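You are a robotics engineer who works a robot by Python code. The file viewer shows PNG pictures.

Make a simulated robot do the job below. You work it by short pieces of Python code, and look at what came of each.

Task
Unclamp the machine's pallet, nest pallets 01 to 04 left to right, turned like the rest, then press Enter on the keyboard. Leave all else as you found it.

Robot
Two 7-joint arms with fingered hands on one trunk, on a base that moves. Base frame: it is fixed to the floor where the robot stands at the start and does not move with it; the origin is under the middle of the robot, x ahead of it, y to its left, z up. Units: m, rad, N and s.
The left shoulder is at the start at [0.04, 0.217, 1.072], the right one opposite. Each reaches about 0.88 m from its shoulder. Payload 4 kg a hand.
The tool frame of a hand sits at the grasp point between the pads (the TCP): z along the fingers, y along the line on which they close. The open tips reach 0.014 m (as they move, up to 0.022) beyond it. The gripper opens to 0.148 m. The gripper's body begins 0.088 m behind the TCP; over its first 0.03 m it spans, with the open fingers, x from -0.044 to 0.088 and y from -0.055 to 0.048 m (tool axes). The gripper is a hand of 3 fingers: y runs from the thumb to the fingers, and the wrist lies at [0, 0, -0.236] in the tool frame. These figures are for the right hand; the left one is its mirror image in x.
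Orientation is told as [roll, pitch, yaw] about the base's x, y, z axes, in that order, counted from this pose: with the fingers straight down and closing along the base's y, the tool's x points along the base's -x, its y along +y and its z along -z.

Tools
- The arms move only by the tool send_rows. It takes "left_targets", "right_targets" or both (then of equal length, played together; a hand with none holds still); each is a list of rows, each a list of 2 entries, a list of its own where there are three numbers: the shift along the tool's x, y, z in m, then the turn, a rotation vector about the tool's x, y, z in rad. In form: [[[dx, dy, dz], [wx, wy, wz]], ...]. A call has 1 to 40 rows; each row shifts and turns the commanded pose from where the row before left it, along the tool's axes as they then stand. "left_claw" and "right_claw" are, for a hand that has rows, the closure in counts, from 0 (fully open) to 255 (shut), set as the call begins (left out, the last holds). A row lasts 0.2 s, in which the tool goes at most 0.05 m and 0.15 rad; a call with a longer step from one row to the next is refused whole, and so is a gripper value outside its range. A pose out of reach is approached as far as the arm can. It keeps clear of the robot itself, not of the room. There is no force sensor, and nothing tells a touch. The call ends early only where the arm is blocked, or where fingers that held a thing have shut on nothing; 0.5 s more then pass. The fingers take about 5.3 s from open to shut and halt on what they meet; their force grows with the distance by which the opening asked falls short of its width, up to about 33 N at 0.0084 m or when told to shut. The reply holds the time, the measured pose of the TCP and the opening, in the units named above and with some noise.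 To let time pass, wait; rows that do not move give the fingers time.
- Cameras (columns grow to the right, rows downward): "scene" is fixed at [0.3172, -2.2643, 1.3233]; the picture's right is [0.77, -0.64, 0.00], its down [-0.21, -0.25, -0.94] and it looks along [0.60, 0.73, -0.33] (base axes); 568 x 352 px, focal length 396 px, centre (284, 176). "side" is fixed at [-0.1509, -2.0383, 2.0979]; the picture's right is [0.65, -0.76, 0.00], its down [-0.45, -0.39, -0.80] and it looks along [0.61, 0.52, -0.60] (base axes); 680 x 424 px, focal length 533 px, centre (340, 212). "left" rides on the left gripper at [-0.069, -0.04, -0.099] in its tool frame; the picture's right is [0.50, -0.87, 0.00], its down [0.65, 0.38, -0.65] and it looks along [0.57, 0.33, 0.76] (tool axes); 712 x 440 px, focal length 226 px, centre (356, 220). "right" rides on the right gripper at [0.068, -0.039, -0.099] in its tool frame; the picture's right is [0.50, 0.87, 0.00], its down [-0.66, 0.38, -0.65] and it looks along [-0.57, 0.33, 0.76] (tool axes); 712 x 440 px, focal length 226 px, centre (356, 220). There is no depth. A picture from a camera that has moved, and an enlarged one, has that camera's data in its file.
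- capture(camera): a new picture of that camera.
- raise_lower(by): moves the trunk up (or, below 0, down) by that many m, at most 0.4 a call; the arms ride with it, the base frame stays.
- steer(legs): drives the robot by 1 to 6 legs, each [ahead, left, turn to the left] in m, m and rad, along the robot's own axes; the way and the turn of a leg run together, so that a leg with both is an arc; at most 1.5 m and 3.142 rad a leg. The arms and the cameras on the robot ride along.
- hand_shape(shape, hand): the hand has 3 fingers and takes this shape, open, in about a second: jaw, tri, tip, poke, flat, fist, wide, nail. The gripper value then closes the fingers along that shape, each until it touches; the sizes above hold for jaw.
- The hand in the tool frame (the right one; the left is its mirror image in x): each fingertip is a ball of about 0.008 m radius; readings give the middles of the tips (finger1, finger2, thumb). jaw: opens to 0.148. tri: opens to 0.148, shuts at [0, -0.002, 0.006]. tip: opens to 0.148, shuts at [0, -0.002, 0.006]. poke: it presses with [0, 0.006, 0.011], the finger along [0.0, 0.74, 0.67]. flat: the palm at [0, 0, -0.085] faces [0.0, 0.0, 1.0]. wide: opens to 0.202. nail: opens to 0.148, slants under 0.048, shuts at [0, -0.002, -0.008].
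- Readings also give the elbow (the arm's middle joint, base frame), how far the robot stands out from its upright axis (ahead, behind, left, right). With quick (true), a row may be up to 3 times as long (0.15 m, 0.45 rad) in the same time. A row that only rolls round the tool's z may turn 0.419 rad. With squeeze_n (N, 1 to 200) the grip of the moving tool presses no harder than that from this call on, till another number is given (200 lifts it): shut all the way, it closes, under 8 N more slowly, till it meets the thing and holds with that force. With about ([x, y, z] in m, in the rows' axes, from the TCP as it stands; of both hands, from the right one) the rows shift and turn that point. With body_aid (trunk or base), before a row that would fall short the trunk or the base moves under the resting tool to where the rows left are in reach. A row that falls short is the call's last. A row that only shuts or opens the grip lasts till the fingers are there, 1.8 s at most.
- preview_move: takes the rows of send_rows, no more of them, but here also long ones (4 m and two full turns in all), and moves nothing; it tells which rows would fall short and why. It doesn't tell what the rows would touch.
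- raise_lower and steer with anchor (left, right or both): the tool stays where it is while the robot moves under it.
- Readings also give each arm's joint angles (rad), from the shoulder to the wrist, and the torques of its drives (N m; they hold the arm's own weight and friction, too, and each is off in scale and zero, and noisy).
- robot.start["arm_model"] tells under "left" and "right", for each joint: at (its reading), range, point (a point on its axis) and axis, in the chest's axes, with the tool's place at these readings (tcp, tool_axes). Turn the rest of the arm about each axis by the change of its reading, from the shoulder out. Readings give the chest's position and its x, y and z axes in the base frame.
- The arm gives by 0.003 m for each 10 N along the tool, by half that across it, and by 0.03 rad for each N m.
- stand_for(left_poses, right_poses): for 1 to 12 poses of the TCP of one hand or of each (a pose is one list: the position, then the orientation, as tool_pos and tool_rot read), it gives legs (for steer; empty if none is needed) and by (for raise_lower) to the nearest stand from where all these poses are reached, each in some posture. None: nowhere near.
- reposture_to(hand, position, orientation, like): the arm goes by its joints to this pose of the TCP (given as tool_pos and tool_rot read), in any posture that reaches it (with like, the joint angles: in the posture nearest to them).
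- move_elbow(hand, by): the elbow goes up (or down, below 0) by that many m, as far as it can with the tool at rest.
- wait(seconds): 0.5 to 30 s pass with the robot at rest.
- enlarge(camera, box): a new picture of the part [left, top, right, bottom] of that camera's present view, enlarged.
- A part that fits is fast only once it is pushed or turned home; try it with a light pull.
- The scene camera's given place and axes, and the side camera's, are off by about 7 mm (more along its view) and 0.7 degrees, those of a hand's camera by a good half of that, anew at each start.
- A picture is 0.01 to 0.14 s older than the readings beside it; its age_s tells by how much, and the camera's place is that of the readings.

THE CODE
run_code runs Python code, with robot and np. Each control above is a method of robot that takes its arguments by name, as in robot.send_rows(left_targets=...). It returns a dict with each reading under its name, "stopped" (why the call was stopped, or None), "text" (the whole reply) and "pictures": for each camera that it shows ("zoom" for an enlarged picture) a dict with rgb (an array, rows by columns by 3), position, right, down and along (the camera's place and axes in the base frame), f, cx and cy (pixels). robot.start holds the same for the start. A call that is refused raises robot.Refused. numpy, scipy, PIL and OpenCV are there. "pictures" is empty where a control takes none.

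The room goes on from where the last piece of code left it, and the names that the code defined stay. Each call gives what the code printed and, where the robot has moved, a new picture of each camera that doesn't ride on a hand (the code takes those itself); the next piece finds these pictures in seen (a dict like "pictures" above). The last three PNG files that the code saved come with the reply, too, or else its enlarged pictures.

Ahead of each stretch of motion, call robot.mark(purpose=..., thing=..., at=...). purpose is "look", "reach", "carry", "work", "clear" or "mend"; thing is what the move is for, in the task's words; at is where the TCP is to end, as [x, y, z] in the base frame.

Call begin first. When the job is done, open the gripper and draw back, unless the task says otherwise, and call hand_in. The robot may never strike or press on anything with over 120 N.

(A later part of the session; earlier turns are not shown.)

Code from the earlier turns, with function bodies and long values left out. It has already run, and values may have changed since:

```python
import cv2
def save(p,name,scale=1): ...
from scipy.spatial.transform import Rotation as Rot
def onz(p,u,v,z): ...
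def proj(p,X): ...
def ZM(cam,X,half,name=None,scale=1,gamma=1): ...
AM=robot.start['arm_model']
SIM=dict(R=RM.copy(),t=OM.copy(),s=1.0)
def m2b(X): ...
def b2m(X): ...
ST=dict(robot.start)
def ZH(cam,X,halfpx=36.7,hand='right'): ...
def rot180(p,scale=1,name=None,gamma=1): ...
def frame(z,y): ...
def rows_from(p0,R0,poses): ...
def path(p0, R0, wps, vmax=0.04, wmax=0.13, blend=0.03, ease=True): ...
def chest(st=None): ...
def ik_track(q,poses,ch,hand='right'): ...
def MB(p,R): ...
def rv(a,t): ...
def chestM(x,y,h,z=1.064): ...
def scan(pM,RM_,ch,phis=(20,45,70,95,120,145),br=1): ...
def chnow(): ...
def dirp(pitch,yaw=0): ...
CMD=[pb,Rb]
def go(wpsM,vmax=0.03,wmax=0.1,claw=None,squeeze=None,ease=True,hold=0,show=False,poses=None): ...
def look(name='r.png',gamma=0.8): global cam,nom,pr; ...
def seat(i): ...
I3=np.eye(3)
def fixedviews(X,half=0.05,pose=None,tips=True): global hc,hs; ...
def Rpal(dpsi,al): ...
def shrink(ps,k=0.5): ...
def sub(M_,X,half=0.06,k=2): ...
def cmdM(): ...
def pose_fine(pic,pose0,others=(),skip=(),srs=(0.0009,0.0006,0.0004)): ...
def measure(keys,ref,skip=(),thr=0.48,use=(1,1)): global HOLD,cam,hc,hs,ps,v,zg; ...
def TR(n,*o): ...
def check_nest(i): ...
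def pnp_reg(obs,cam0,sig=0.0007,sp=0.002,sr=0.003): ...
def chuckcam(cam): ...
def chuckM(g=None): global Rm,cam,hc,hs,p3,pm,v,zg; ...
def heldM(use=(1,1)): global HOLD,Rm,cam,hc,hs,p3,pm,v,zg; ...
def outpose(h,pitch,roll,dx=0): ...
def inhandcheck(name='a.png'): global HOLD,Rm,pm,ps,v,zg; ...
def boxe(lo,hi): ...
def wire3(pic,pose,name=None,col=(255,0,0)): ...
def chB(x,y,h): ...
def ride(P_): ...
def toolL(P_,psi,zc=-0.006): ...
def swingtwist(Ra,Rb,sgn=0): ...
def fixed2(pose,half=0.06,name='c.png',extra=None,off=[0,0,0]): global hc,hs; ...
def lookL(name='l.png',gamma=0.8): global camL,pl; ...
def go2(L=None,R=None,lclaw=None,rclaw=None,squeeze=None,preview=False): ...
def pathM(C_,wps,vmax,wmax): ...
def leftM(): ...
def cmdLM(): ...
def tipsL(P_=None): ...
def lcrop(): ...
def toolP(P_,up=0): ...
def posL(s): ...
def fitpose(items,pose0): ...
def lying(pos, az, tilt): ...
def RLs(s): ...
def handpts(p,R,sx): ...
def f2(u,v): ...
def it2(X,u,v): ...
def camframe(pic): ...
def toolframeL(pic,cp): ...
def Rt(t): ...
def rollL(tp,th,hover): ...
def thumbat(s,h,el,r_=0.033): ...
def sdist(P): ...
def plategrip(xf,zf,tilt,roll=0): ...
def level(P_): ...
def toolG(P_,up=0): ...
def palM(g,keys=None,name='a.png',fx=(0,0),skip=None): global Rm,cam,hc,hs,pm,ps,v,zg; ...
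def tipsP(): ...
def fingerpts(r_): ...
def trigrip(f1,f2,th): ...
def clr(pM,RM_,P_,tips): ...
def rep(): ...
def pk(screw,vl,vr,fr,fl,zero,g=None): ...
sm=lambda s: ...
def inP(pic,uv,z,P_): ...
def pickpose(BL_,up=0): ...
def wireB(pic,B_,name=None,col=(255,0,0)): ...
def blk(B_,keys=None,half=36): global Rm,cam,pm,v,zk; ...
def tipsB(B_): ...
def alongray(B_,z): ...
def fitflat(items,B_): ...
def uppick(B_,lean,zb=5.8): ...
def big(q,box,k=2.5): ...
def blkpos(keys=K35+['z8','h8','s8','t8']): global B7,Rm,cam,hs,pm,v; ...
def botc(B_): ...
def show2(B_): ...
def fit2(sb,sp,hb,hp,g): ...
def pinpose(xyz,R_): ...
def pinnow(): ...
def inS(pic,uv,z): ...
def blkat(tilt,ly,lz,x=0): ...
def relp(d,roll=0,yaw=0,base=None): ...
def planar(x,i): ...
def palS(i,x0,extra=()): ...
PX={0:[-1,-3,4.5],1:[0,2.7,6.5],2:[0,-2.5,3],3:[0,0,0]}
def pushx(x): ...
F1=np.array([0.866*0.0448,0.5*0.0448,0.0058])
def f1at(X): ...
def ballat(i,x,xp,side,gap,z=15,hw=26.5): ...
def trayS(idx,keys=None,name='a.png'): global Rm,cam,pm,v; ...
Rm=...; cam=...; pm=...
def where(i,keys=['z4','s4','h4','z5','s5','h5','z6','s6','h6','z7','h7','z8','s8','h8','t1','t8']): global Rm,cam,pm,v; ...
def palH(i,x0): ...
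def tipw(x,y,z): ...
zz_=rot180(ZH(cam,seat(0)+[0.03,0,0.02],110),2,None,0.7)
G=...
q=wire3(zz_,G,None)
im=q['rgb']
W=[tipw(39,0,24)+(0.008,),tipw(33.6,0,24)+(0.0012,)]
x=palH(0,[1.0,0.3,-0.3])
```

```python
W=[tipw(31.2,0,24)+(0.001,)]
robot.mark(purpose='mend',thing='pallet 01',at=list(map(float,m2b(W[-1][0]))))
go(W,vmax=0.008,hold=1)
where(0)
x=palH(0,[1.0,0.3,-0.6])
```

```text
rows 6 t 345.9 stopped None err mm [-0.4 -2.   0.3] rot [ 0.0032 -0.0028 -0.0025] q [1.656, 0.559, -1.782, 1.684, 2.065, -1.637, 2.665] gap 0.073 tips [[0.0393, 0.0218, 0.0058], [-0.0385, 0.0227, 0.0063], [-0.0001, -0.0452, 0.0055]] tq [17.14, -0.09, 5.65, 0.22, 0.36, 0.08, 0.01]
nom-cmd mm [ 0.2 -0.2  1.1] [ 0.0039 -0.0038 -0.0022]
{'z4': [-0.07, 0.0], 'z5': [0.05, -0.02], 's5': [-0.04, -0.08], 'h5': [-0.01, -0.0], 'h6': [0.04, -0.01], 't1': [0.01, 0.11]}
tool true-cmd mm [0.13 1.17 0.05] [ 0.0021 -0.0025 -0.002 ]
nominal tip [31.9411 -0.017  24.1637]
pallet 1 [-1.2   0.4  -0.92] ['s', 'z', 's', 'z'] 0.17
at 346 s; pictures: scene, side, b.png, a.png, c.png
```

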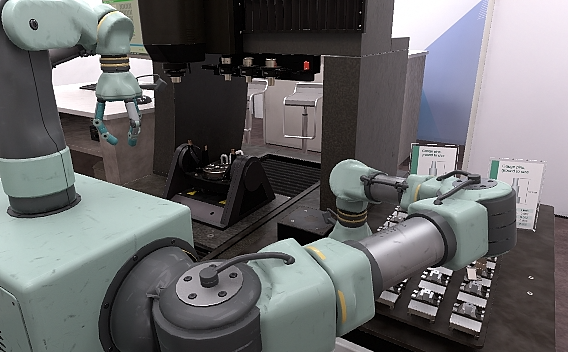

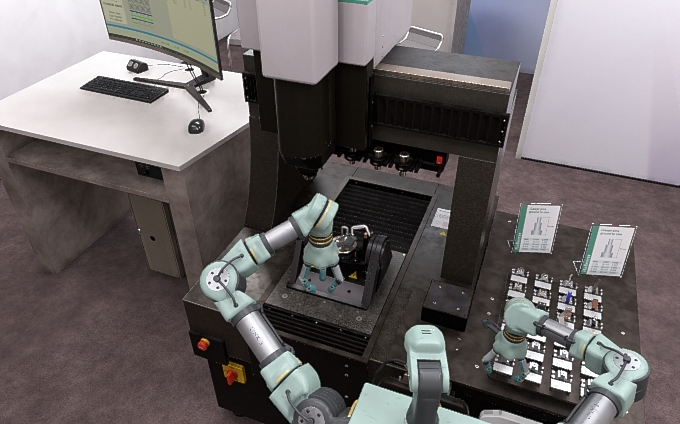

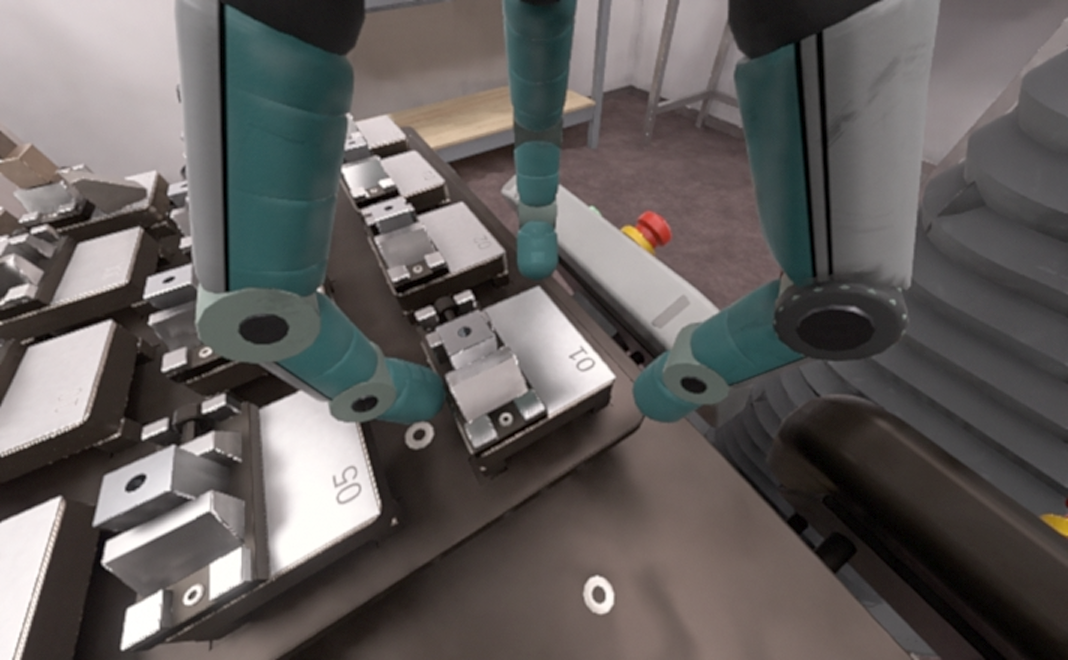

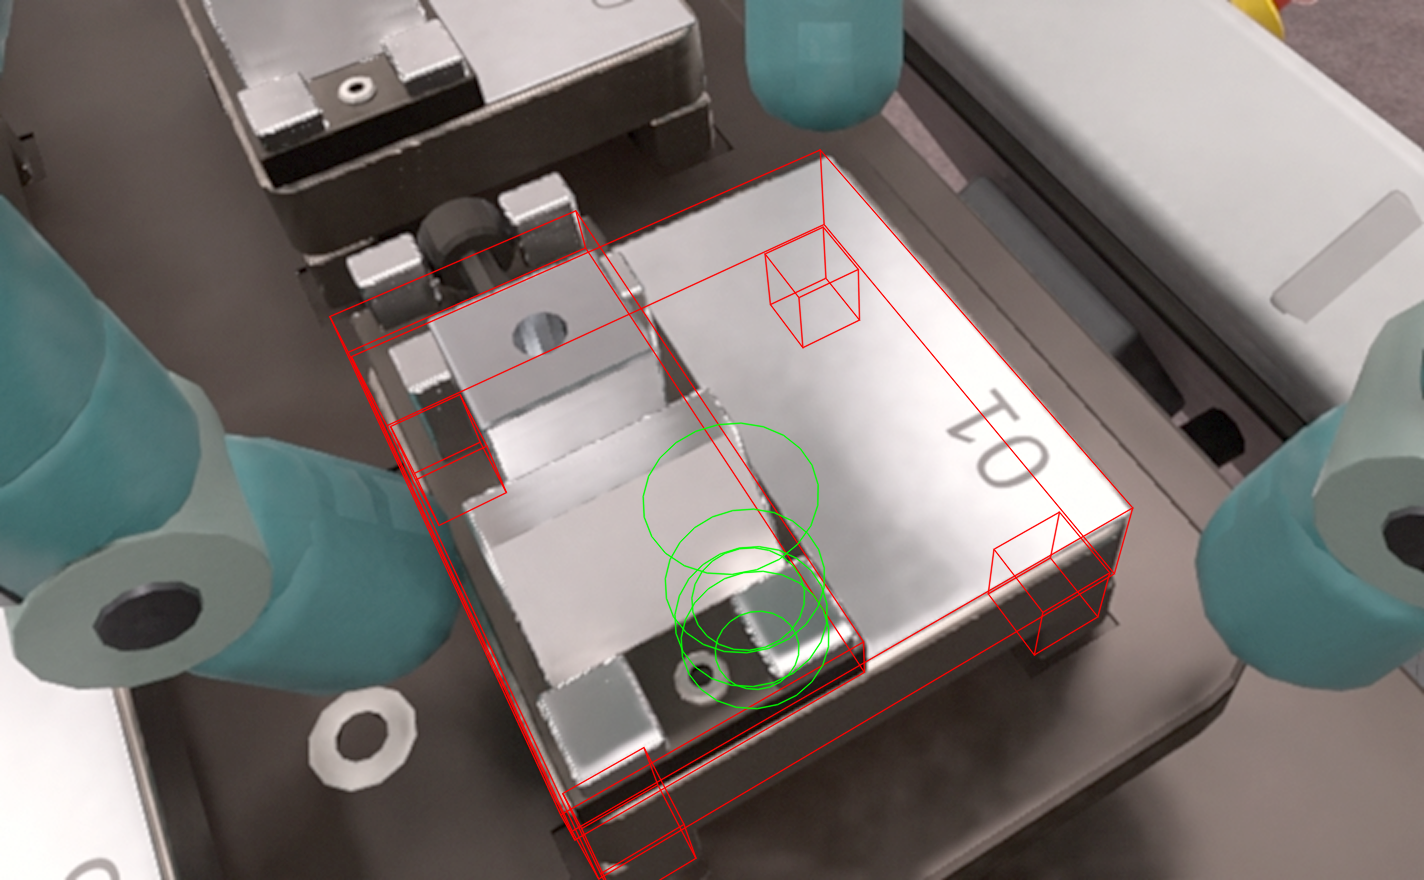

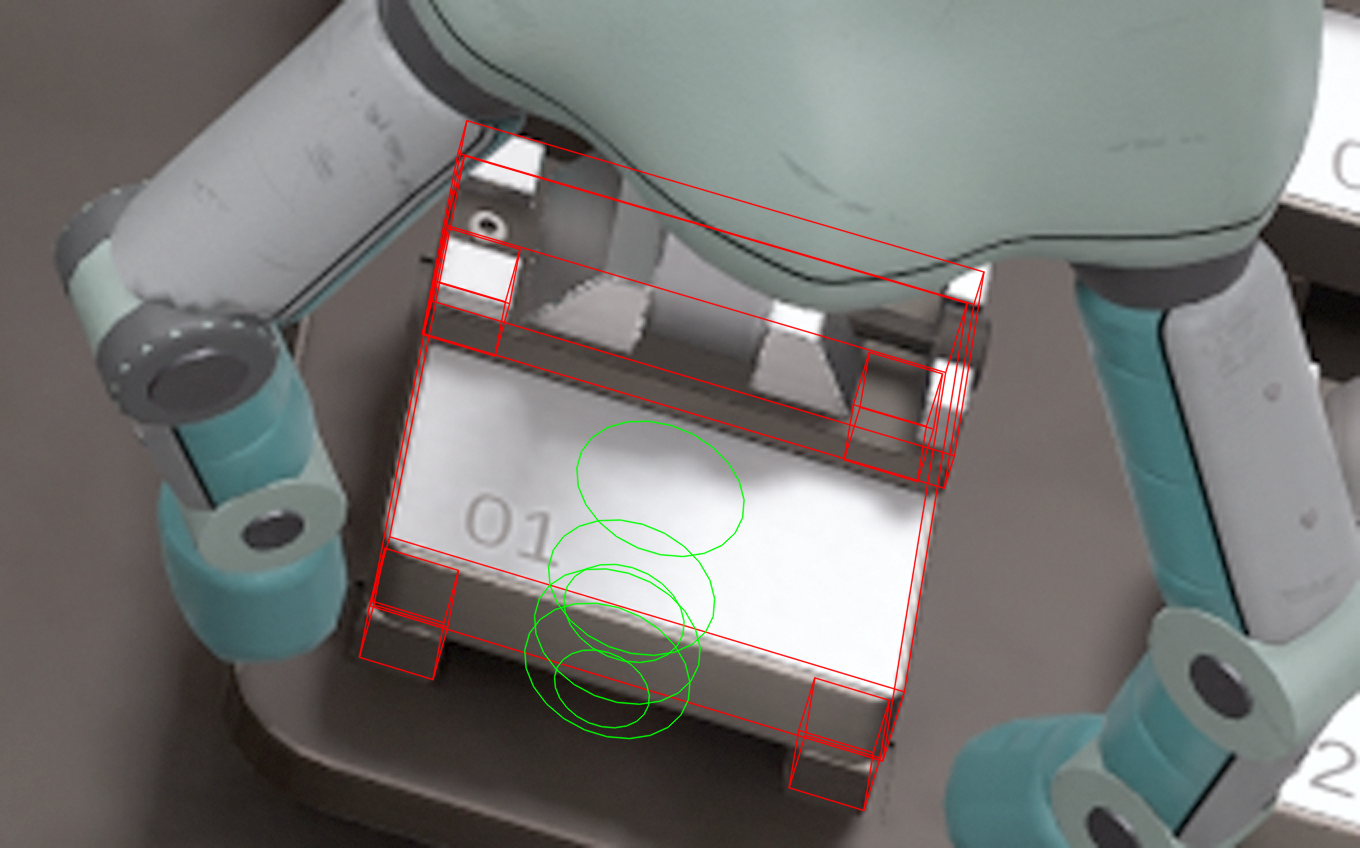

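```python
PX[0]=x
k1=ZM('side',np.array([0.87,2.04,0.98]),0.22,'a.png',2,0.5)
k2=ZM('side',np.array([0.865,1.99,0.985]),0.09,'b.png',2,0.5)
k3=ZM('side',np.array([1.05,1.9,1.25]),0.3,'c.png',2,1.0)
```

```text
at 346 s; pictures: a.png, b.png, c.png
```

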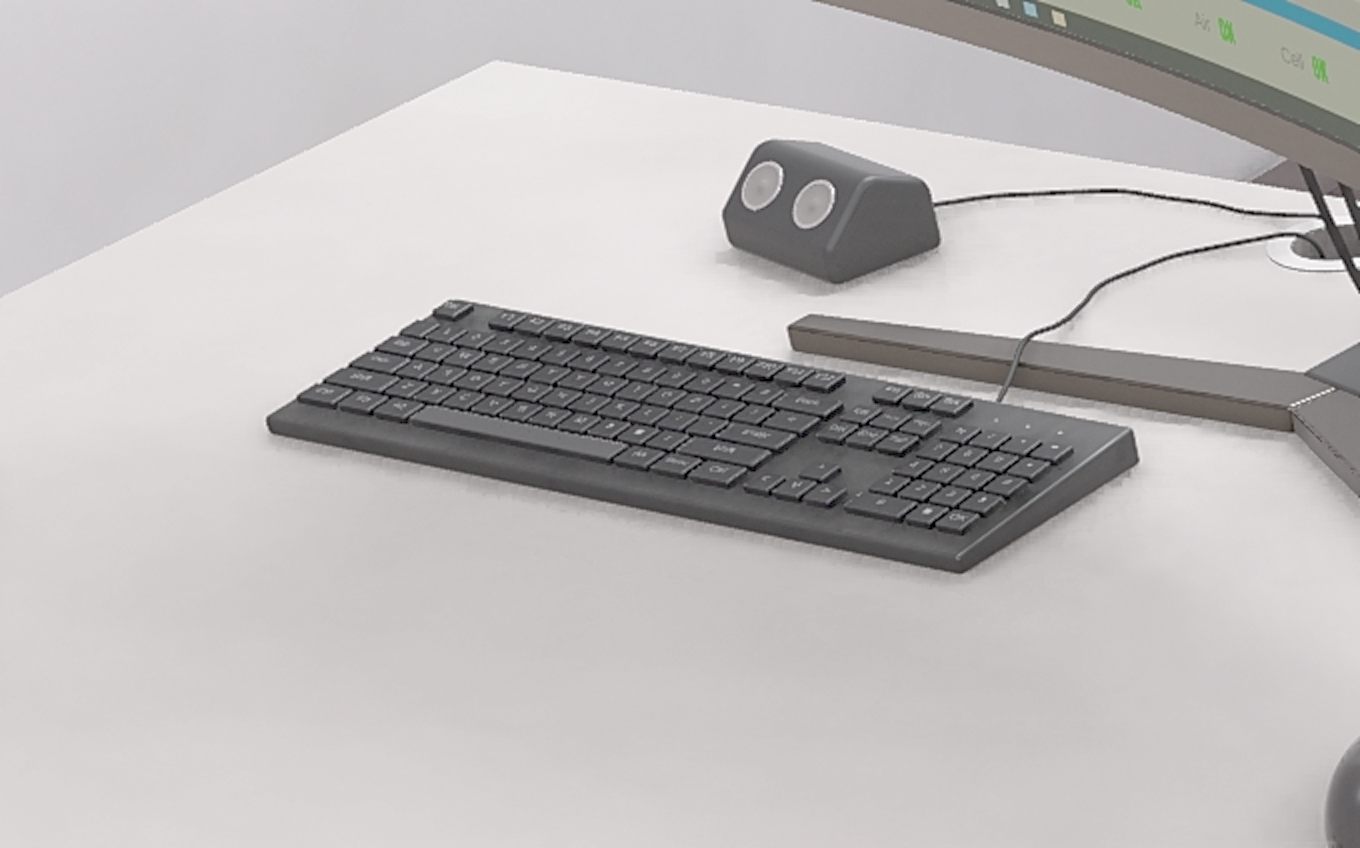

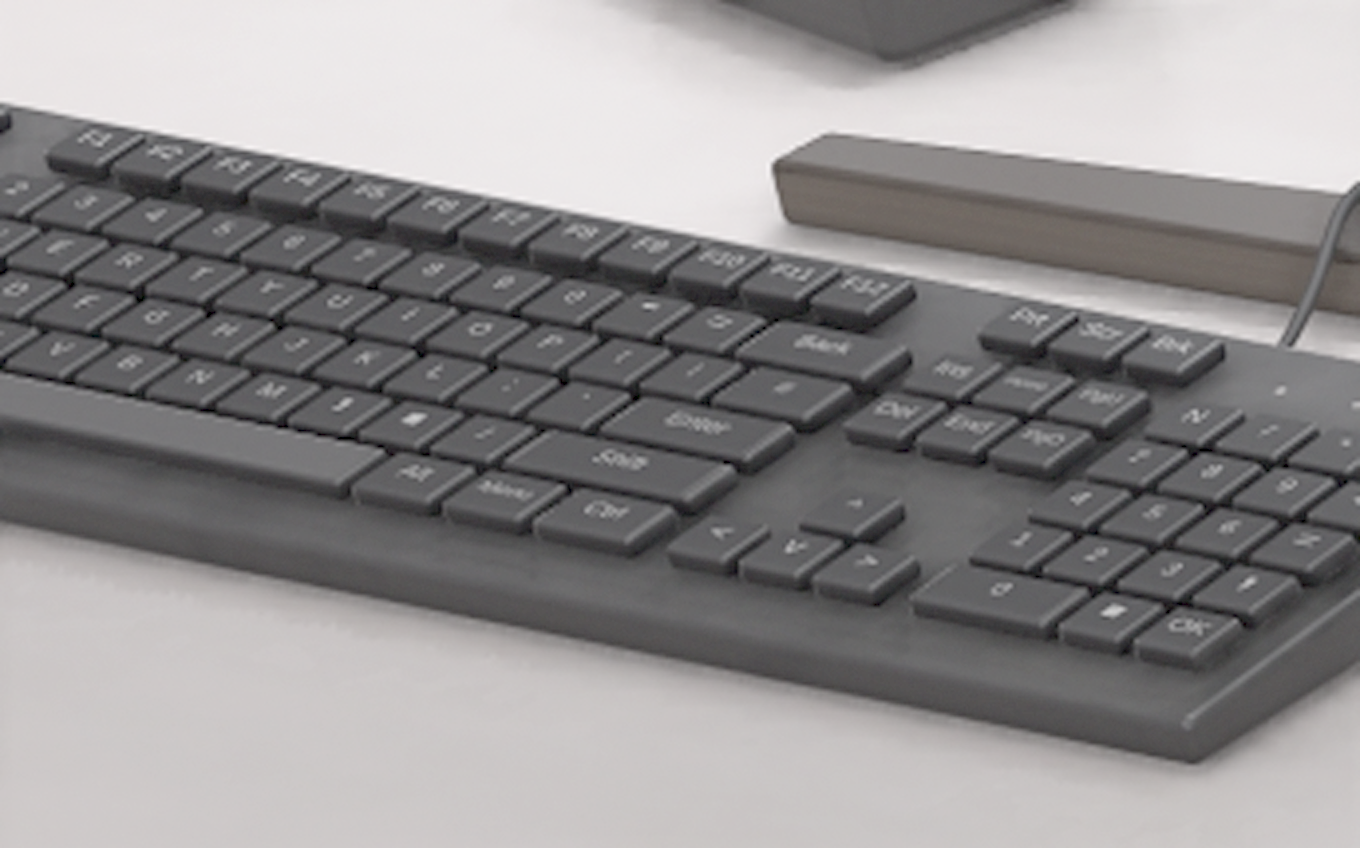

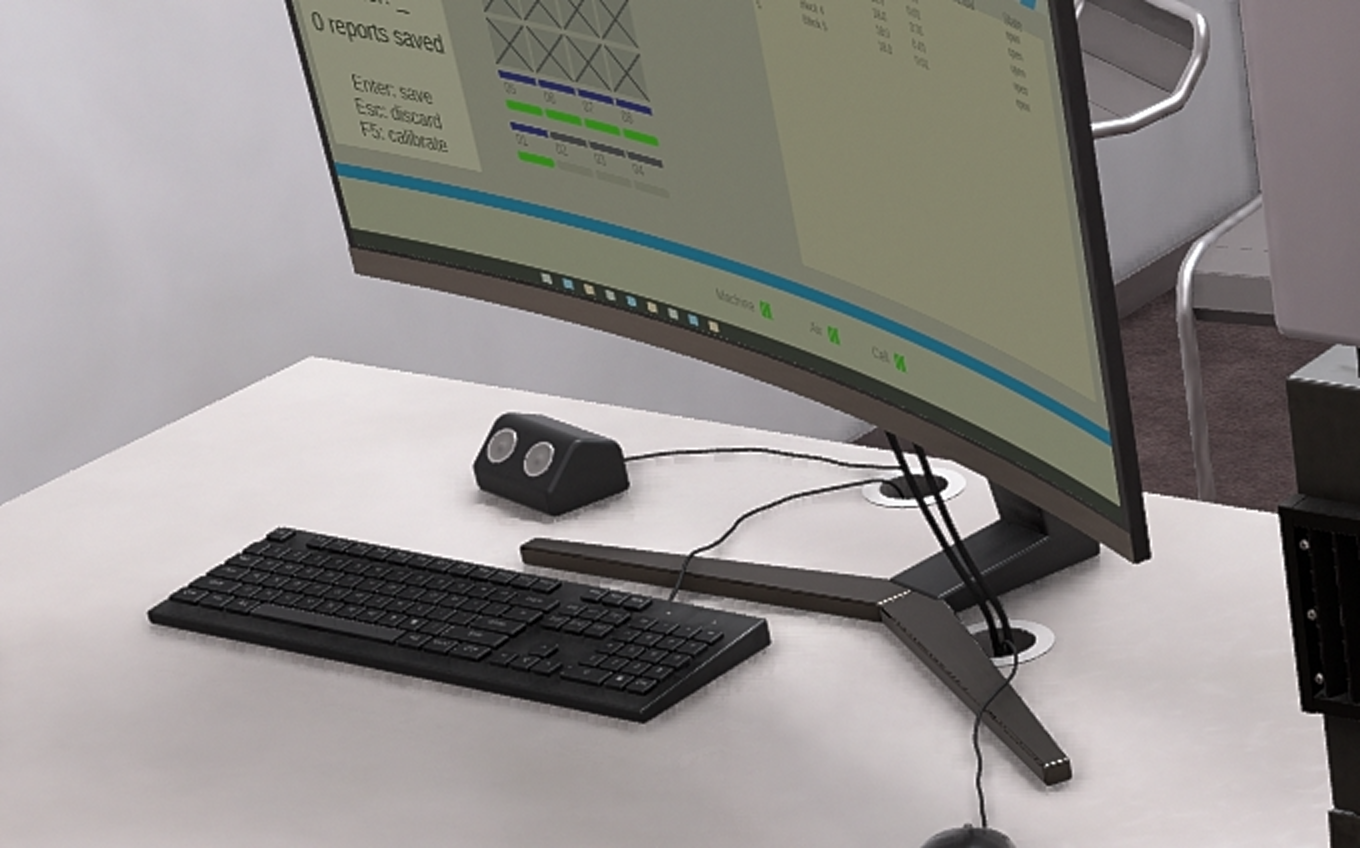

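```python
from PIL import Image
s0=np.array(robot.start['pictures']['side']['rgb']);s1=np.array(robot.capture(camera='side')['pictures']['side']['rgb'])
c0=np.array(robot.start['pictures']['scene']['rgb']);c1=np.array(robot.capture(camera='scene')['pictures']['scene']['rgb'])
def up(a,k): return cv2.resize(a,None,fx=k,fy=k,interpolation=cv2.INTER_CUBIC)
Image.fromarray(np.hstack([up(s0[0:80,95:225],6),up(s1[0:80,95:225],6)])).save('a.png')
Image.fromarray(np.vstack([up(s0[250:,340:],3),up(s1[250:,340:],3)])).save('b.png')
print(robot.start['pictures'].keys())
Image.fromarray(np.vstack([np.array(robot.start['pictures'][k]['rgb']) for k in ('left','right') if k in robot.start['pictures']] or [c0])).save('c.png')
for z in (0.975,0.985,0.995): print(onz(k2,697,428,z))
```

```text
dict_keys(['scene', 'right', 'left', 'side'])
[0.8819 2.0025 0.975 ]
[0.8644 1.9854 0.985 ]
[0.8469 1.9683 0.995 ]
at 346 s; pictures: a.png, b.png, c.png
```

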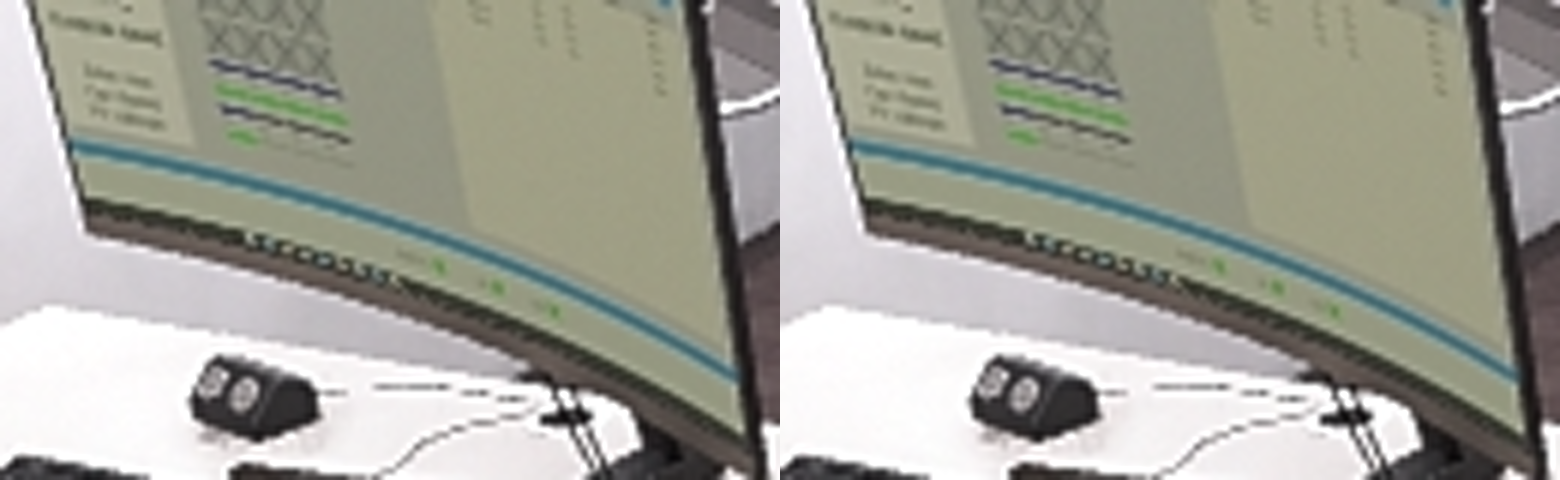

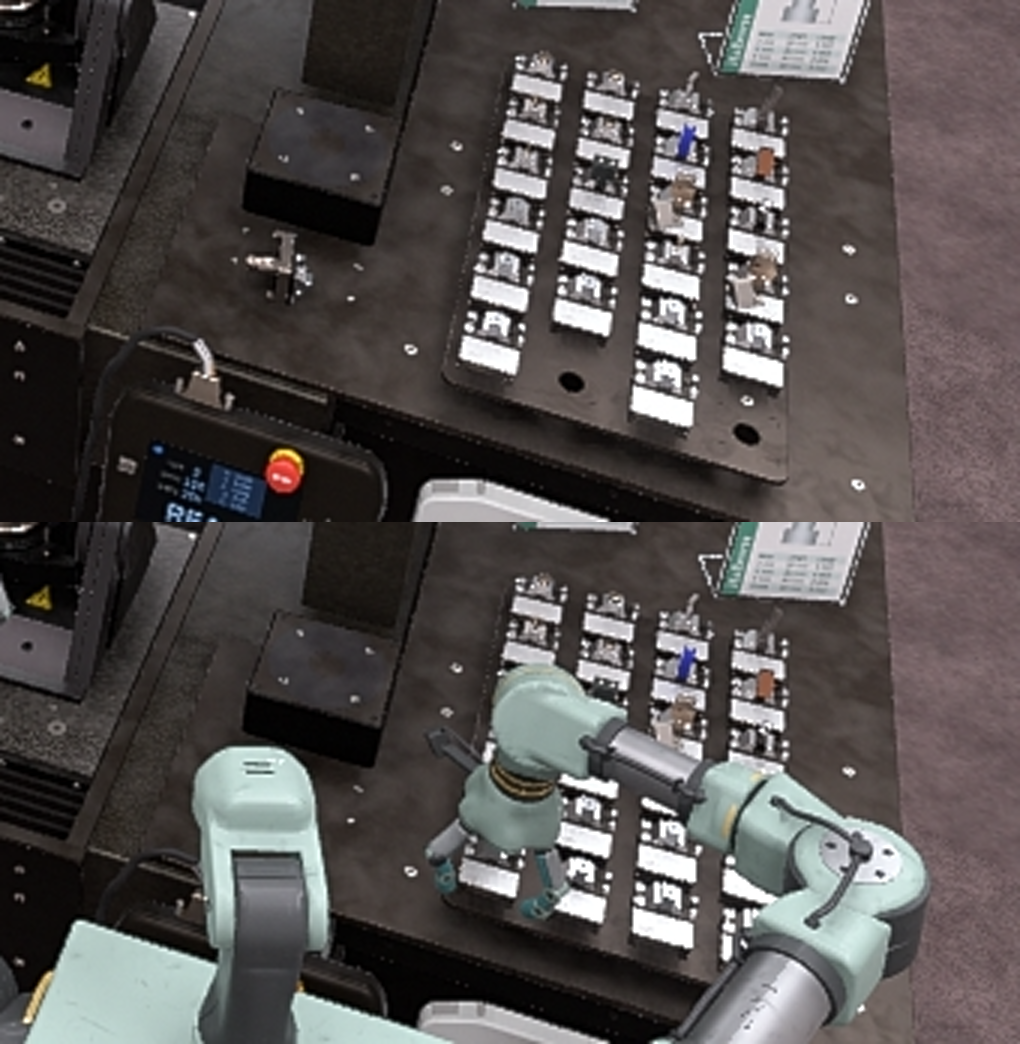

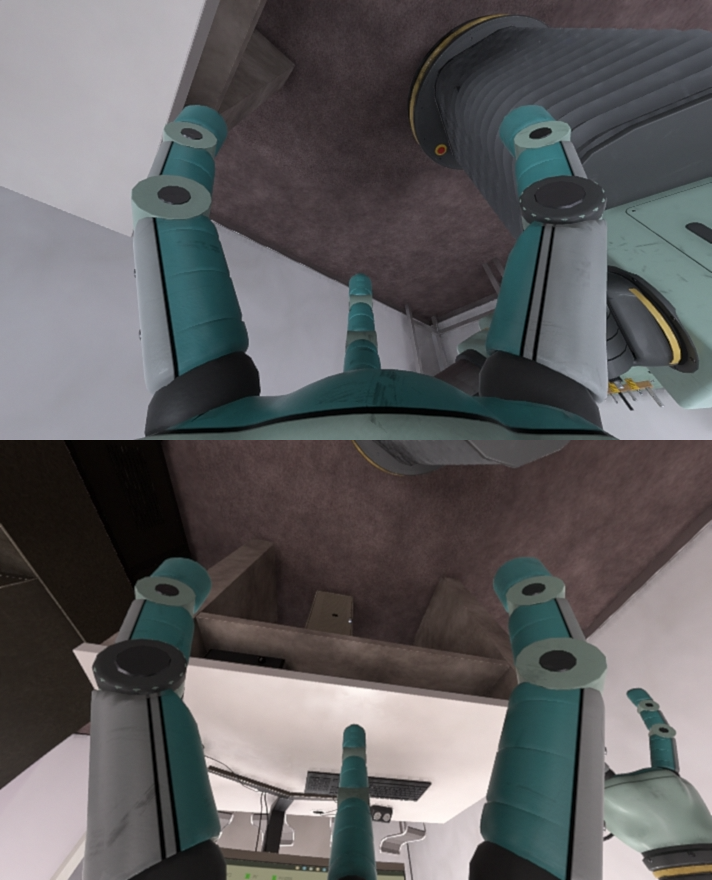

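```python
print(ST['text'][:3000])
sr=robot.start['pictures']['right'];sl_=robot.start['pictures']['left']
def toM(p): return dict(p,position=b2m(np.array(p['position'])),right=SIM['R'].T@np.array(p['right']),down=SIM['R'].T@np.array(p['down']),along=SIM['R'].T@np.array(p['along']))
srM=toM(sr);slM=toM(sl_)
print('wall',onz(srM,600,188,0),onz(srM,710,85,0),onz(slM,215,225,0),onz(slM,428,326,0))
print('desk back-left',onz(k1,497,60,0.963),onz(k1,0,297,0.963))
print('desk front',onz(srM,77,204,0.963),onz(srM,505,268,0.963),onz(slM,205,0,0.963),onz(slM,175,115,0.963))
print('pc',onz(srM,320,150,0.0),'legs',onz(srM,275,103,0),onz(srM,460,140,0))
print(AM['right']['range'],chnow())
```

```text
t: 345.9
left_tool_pos: [0.5917, -1.3452, 1.0952]
left_tool_rot: [-0.001, 0.005, 0.153]
left_finger_gap: 0.0367
left_shape: jaw
left_fingertips: [[-0.0222, 0.0129, 0.0061], [0.022, 0.0135, 0.0055], [-0.0008, -0.0267, 0.0058]]
left_joint angles: [2.419, 1.044, -1.854, 1.796, -2.023, 2.482, -1.934]
left_joint torques: [10.12, -6.88, 8.07, -2.55, 0.06, -0.07, 0.16]
left_elbow: [0.3473, -1.2595, 1.2231]
right_tool_pos: [0.89, -1.7807, 0.8118]
right_tool_rot: [0.025, 0.049, -2.291]
right_finger_gap: 0.073
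right_shape: jaw
right_fingertips: [[0.0393, 0.0218, 0.0058], [-0.0385, 0.0227, 0.0063], [-0.0001, -0.0452, 0.0055]]
right_joint angles: [1.656, 0.559, -1.782, 1.684, 2.065, -1.637, 2.665]
right_joint torques: [17.14, -0.09, 5.65, 0.22, 0.36, 0.08, 0.01]
right_elbow: [0.8108, -2.0545, 1.0967]
right joints allow a turn about the tool's z of: [0.698, -6.283]
trunk travel left (down, up): [-0.242, 0.264]
robot x, y, heading: [0.3404, -1.8102, 0.335]
stands out: [0.604, 0.276, 0.592, 0.455]
chest position: [0.3441, -1.8071, 1.0739]
chest axes: [[0.9457, 0.3251, -0.0044], [-0.3251, 0.9457, -0.0009], [0.0038, 0.0023, 1.0]]
wall [0.5102 3.619  0.    ] [-0.1152  3.6238  0.    ] [0.3115 3.6083 0.    ] [-2.1761  3.6007  0.    ]
desk back-left [1.2929 2.533  0.963 ] [0.9003 2.5345 0.963 ]
desk front [0.3643 1.347  0.963 ] [0.3841 2.2756 0.963 ] [0.366  2.1792 0.963 ] [0.3614 2.2878 0.963 ]
pc [0.6081 1.7194 0.    ] legs [0.3944 1.4619 0.    ] [0.3885 2.52   0.    ]
[[-1.15192, 2.96706], [-0.40143, 2.56563], [-2.56563, 2.56563], [0.03491, 2.51327], [-2.86234, 2.86234], [-2.86234, 2.86234], [-3.00197, 3.00197]] (array([-0.5347,  0.1433,  1.0686]), array([[ 1.    , -0.0022,  0.0041],
       [ 0.0022,  1.    ,  0.0006],
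       [-0.0041, -0.0006,  1.    ]]))
at 346 s; pictures: none, as the robot has not moved
```

```python
EN=np.array([0.865,1.985,0.985])
for base in ((0.04,2.10,30),(0.03,2.0,45)):
  for yaw in (0,30):
    for nm,roll in (('thumb away',0),('thumb right',90),('thumb near',180),('thumb left',-90)):
        z_=dirp(65,yaw);R_=frame(z_,[0,0,-1])@rv([0,0,1],np.radians(roll))
        print(base,yaw,nm,R_[:,1].round(2))
        scan(EN+[0,0,0.013],R_,chestM(*base,z=1.07),phis=(45,95),br=-1)
```

```text
(0.04, 2.1, 30) 0 thumb away [-0.91  0.   -0.42]
   45 ('0.75', [1.56, 0.74, -0.88, 0.92, 1.6, -2.12, -1.92], [0.54, 1.87, 1.09], '0.605')
   95 ('0.56', [2.0, 0.78, -2.0, 0.92, 2.09, -1.56, -2.06], [0.52, 1.85, 1.18], '0.605')
(0.04, 2.1, 30) 0 thumb right [-0.  1. -0.]
   45 ('0.75', [1.56, 0.74, -0.88, 0.92, 1.6, -2.12, -0.35], [0.54, 1.87, 1.09], '0.605')
   95 ('0.56', [2.0, 0.78, -2.0, 0.92, 2.09, -1.56, -0.49], [0.52, 1.85, 1.18], '0.605')
(0.04, 2.1, 30) 0 thumb near [0.91 0.   0.42]
   45 ('0.75', [1.56, 0.74, -0.88, 0.92, 1.6, -2.12, 1.22], [0.54, 1.87, 1.09], '0.605')
   95 ('0.56', [2.0, 0.78, -2.0, 0.92, 2.09, -1.56, 1.09], [0.52, 1.85, 1.18], '0.605')
(0.04, 2.1, 30) 0 thumb left [-0. -1. -0.]
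   45 ('0.21', [1.56, 0.74, -0.88, 0.92, 1.6, -2.12, 2.79], [0.54, 1.87, 1.09], '0.605')
   95 ('0.35', [2.0, 0.78, -2.0, 0.92, 2.09, -1.56, 2.66], [0.52, 1.85, 1.18], '0.605')
(0.04, 2.1, 30) 30 thumb away [-0.78 -0.45 -0.42]
   45 ('0.43', [1.6, 0.8, -0.93, 0.82, 1.78, -1.97, -2.58], [0.54, 1.85, 1.1], '0.615')
   95 ('0.22', [2.02, 0.82, -2.06, 0.82, 2.34, -1.46, -2.78], [0.52, 1.84, 1.17], '0.615')
(0.04, 2.1, 30) 30 thumb right [-0.5   0.87 -0.  ]
   45 ('0.78', [1.6, 0.8, -0.93, 0.82, 1.78, -1.97, -1.0], [0.54, 1.85, 1.1], '0.615')
   95 ('0.50', [2.02, 0.82, -2.06, 0.82, 2.34, -1.46, -1.21], [0.52, 1.84, 1.17], '0.615')
(0.04, 2.1, 30) 30 thumb near [0.78 0.45 0.42]
   45 ('0.78', [1.6, 0.8, -0.93, 0.82, 1.78, -1.97, 0.57], [0.54, 1.85, 1.1], '0.615')
   95 ('0.50', [2.02, 0.82, -2.06, 0.82, 2.34, -1.46, 0.36], [0.52, 1.84, 1.17], '0.615')
(0.04, 2.1, 30) 30 thumb left [ 0.5  -0.87 -0.  ]
   45 ('0.78', [1.6, 0.8, -0.93, 0.82, 1.78, -1.97, 2.14], [0.54, 1.85, 1.1], '0.615')
   95 ('0.50', [2.02, 0.82, -2.06, 0.82, 2.34, -1.46, 1.93], [0.52, 1.84, 1.17], '0.615')
(0.03, 2.0, 45) 0 thumb away [-0.91  0.   -0.42]
   45 ('0.63', [1.52, 0.96, -0.88, 1.08, 1.68, -2.24, -1.67], [0.57, 1.83, 1.08], '0.585')
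   95 ('0.34', [2.19, 0.96, -2.23, 1.08, 2.07, -1.57, -1.85], [0.55, 1.81, 1.19], '0.585')
(0.03, 2.0, 45) 0 thumb right [-0.  1. -0.]
   45 ('0.63', [1.52, 0.96, -0.88, 1.08, 1.68, -2.24, -0.1], [0.57, 1.83, 1.08], '0.585')
   95 ('0.34', [2.19, 0.96, -2.23, 1.08, 2.07, -1.57, -0.28], [0.55, 1.81, 1.19], '0.585')
(0.03, 2.0, 45) 0 thumb near [0.91 0.   0.42]
   45 ('0.63', [1.52, 0.96, -0.88, 1.08, 1.68, -2.24, 1.47], [0.57, 1.83, 1.08], '0.585')
   95 ('0.34', [2.19, 0.96, -2.23, 1.08, 2.07, -1.57, 1.29], [0.55, 1.81, 1.19], '0.585')
(0.03, 2.0, 45) 0 thumb left [-0. -1. -0.]
   45 ('-0.04', [1.52, 0.96, -0.88, 1.08, 1.68, -2.24, 3.04], [0.57, 1.83, 1.08], '0.585')
   95 ('0.14', [2.19, 0.96, -2.23, 1.08, 2.07, -1.57, 2.86], [0.55, 1.81, 1.19], '0.585')
(0.03, 2.0, 45) 30 thumb away [-0.78 -0.45 -0.42]
   45 ('0.68', [1.54, 1.04, -0.92, 1.04, 1.82, -2.04, -2.32], [0.57, 1.8, 1.08], '0.590')
   95 ('0.27', [-0.88, 2.12, 0.8, 1.04, 2.27, -1.4, -2.58], [0.55, 1.78, 1.19], '0.590')
(0.03, 2.0, 45) 30 thumb right [-0.5   0.87 -0.  ]
   45 ('0.82', [1.54, 1.04, -0.92, 1.04, 1.82, -2.04, -0.75], [0.57, 1.8, 1.08], '0.590')
   95 ('0.27', [-0.88, 2.12, 0.8, 1.04, 2.27, -1.4, -1.01], [0.55, 1.78, 1.19], '0.590')
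(0.03, 2.0, 45) 30 thumb near [0.78 0.45 0.42]
   45 ('0.82', [1.54, 1.04, -0.92, 1.04, 1.82, -2.04, 0.82], [0.57, 1.8, 1.08], '0.590')
   95 ('0.27', [-0.88, 2.12, 0.8, 1.04, 2.27, -1.4, 0.56], [0.55, 1.78, 1.19], '0.590')
(0.03, 2.0, 45) 30 thumb left [ 0.5  -0.87 -0.  ]
   45 ('0.61', [1.54, 1.04, -0.92, 1.04, 1.82, -2.04, 2.39], [0.57, 1.8, 1.08], '0.590')
   95 ('0.27', [-0.88, 2.12, 0.8, 1.04, 2.27, -1.4, 2.14], [0.55, 1.78, 1.19], '0.590')
at 346 s; pictures: none, as the robot has not moved
```

```python
for pT,RT in ((np.array([-0.05,-0.16,1.06]),frame(dirp(62,0),[0.5,-0.866,0])),(np.array([-0.04,-0.10,1.06]),frame(dirp(62,10),[0.6,-0.8,0])),(np.array([-0.05,-0.16,1.06]),frame(dirp(68,0),[0.5,-0.866,0]))):
    W=[tipw(38,0,27)+(0.004,),tipw(38,0,75)+(0.02,),(pT,RT)]
    ps=path(CMD[0],CMD[1],[MB(w[0],w[1])+tuple(w[2:]) for w in W],0.04,0.1)
    o=ik_track(np.array(ST['right_joint angles']),ps,chest())
    print(len(ps));
    for k in (len(ps)//2,-3,-1): print(o[k][0].round(2),round(o[k][1],3),o[k][2].round(2))
    print(robot.preview_move(right_targets=rows_from(CMD[0],CMD[1],ps))['text'])
```

```text
13
[ 1.86  0.67 -1.76  1.8   2.17 -1.73  2.7 ] 0.001 [-0.2  -0.28  1.15]
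[ 2.12  0.97 -1.69  2.01  2.21 -1.85  2.71] 0.0 [-0.3  -0.36  1.19]
[ 2.18  1.04 -1.67  2.02  2.23 -1.88  2.69] 0.0 [-0.32 -0.38  1.19]
every row is in reach
right fingertips at the last pose, as now bent (base frame): [[0.94, -1.928, 1.08], [0.893, -1.981, 1.047], [0.872, -1.907, 1.05]]
12
[ 1.87  0.67 -1.74  1.81  2.17 -1.73  2.69] 0.001 [-0.2  -0.28  1.15]
[ 2.06  0.87 -1.65  1.98  2.2  -1.78  2.67] 0.0 [-0.27 -0.34  1.19]
[ 2.12  0.93 -1.61  2.01  2.22 -1.8   2.64] 0.0 [-0.29 -0.35  1.2 ]
every row is in reach
right fingertips at the last pose, as now bent (base frame): [[0.928, -1.863, 1.08], [0.888, -1.921, 1.047], [0.857, -1.85, 1.051]]
13
[ 1.86  0.66 -1.76  1.77  2.21 -1.75  2.69] 0.001 [-0.2  -0.28  1.15]
[ 2.13  0.93 -1.72  1.92  2.31 -1.89  2.66] 0.0 [-0.29 -0.35  1.19]
[ 2.19  0.99 -1.7   1.92  2.35 -1.94  2.64] 0.0 [-0.31 -0.37  1.2 ]
every row is in reach
right fingertips at the last pose, as now bent (base frame): [[0.94, -1.927, 1.076], [0.892, -1.982, 1.049], [0.869, -1.908, 1.051]]
at 346 s; pictures: scene, side
```

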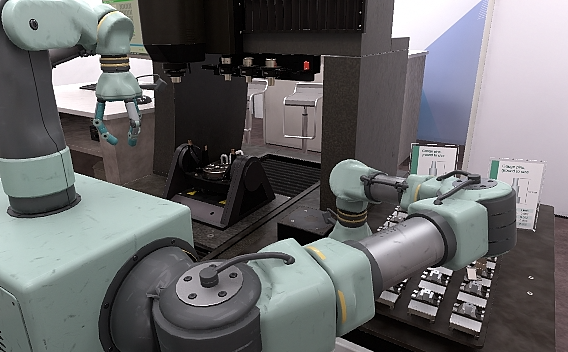

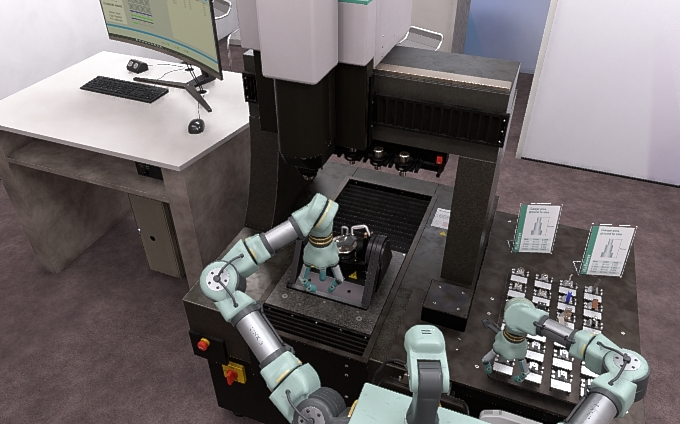

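```python
pT=np.array([-0.07,-0.14,1.06]);RT=frame(dirp(65,0),[0.55,-0.83,0])
W=[tipw(37,0,27)+(0.003,),tipw(37,0,80)+(0.02,),(pT,RT)]
robot.mark(purpose='clear',thing='pallet 01',at=list(map(float,m2b(pT))))
r=go(W,vmax=0.04)
print(r['stands out'],b2m(r['right_elbow']))
v=look('b.png')
q=ZM('side',seat(1)+[0.04,-0.04,0.02],0.13,'a.png',2,0.7)
```

```text
rows 14 t 349.2 stopped None err mm [-2.5 -2.5 -0.9] rot [ 0.003   0.     -0.0016] q [2.225, 1.014, -1.681, 2.066, 2.328, -1.925, 2.707] gap 0.0734 tips [[0.0393, 0.0218, 0.0058], [-0.0385, 0.0227, 0.0063], [-0.0001, -0.0452, 0.0055]] tq [11.6, -5.5, 4.71, -2.54, -0.1, -0.08, 0.05]
[0.524, 0.276, 0.591, 0.579] [-0.3209 -0.3678  1.197 ]
nom-cmd mm [-1.6 -1.2 -1.4] [ 0.0023 -0.0005 -0.0028]
at 349 s; pictures: scene, side, b.png, a.png
```

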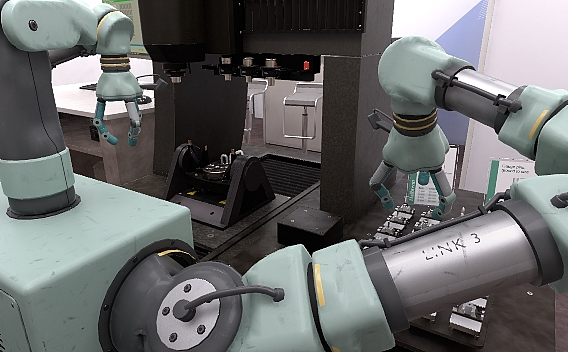

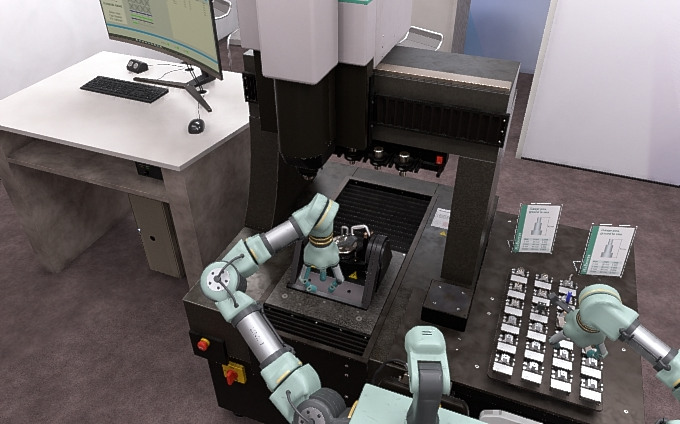

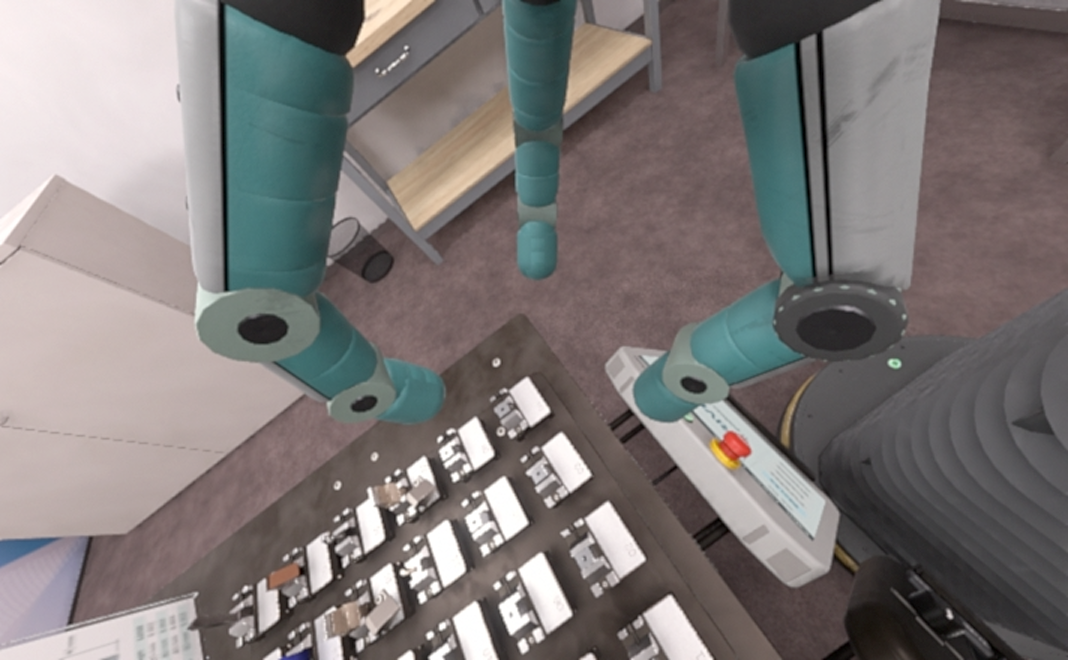

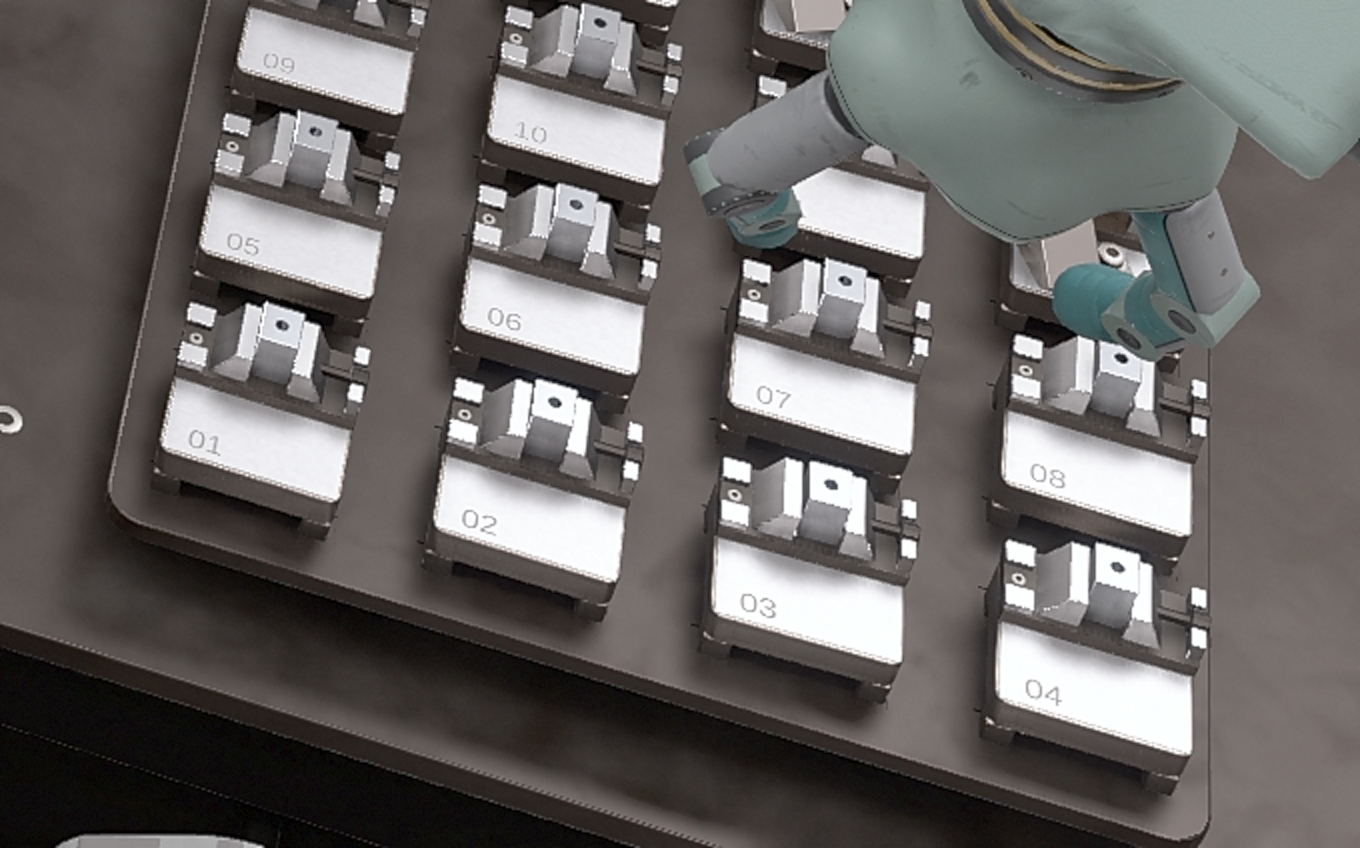

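```python
for i in range(4): PX[i],_=palS(i,PX[i])
_=palS(4,[0,0,0]);_=palS(5,[0,0,0])
zz_=rot180(ZH(cam,np.array([-0.15,-0.12,0.69]),90),2,'b.png',0.9)
q=ZM('side',np.array([0.25,0.68,0.9]),0.17,'a.png',2,0.7)
q=ZM('scene',seat(3)+[0.0,0.03,0.02],0.06,'c.png',2,0.7)
```

```text
pallet 1 [-1.31  0.26 -1.03] ['s', 'z'] 0.09
pallet 2 [-0.06 -0.65 -0.64] ['s', 'z'] 0.12
pallet 3 [0.23 0.02 1.37] ['s', 'z'] 0.05
pallet 4 [-0.21 -0.25 -0.23] ['s', 'z'] 0.08
Traceback (most recent call last):
  File "code232", line 2, in <module>
    _=palS(4,[0,0,0]);_=palS(5,[0,0,0])
  File "code199", line 3, in palS
    q=ZM('side',seat(i)+[0,0,0.02],0.045,None,2,0.7);x=np.array(x0,float)
                ~~~~^^^
  File "code42", line 1, in seat
    def seat(i): return NEST[i]-[0,0,0.001]
                        ~~~~^^^
IndexError: list index out of range
at 349 s; pictures: 1743_zoom.png, 1744_zoom.png, 1745_zoom.png
```

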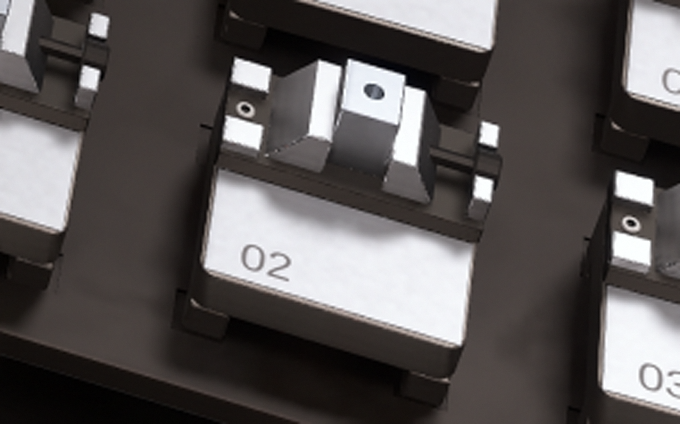

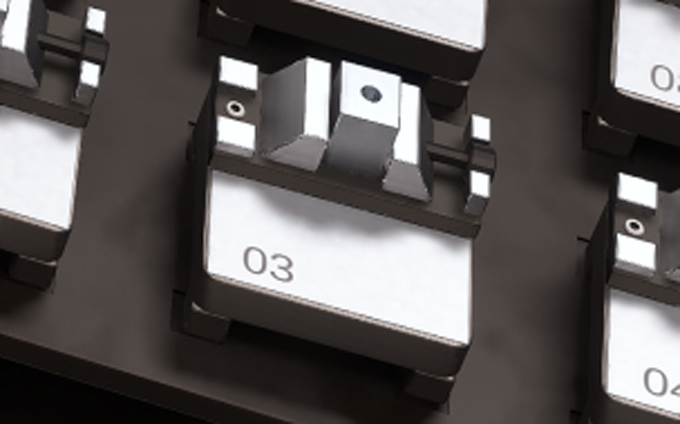

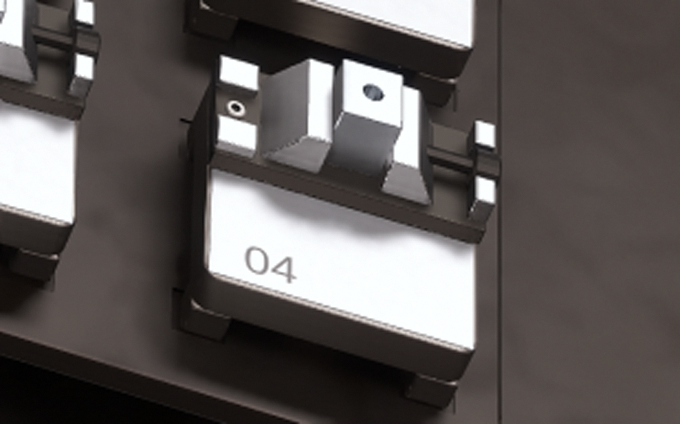

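```python
zz_=rot180(ZH(cam,np.array([-0.15,-0.12,0.69]),90),2,'b.png',0.9)
q=ZM('side',np.array([0.25,0.68,0.9]),0.17,'a.png',2,0.7)
q=ZM('scene',seat(3)+[0.0,0.03,0.02],0.06,'c.png',2,0.7)
```

```text
at 349 s; pictures: b.png, a.png, c.png
```

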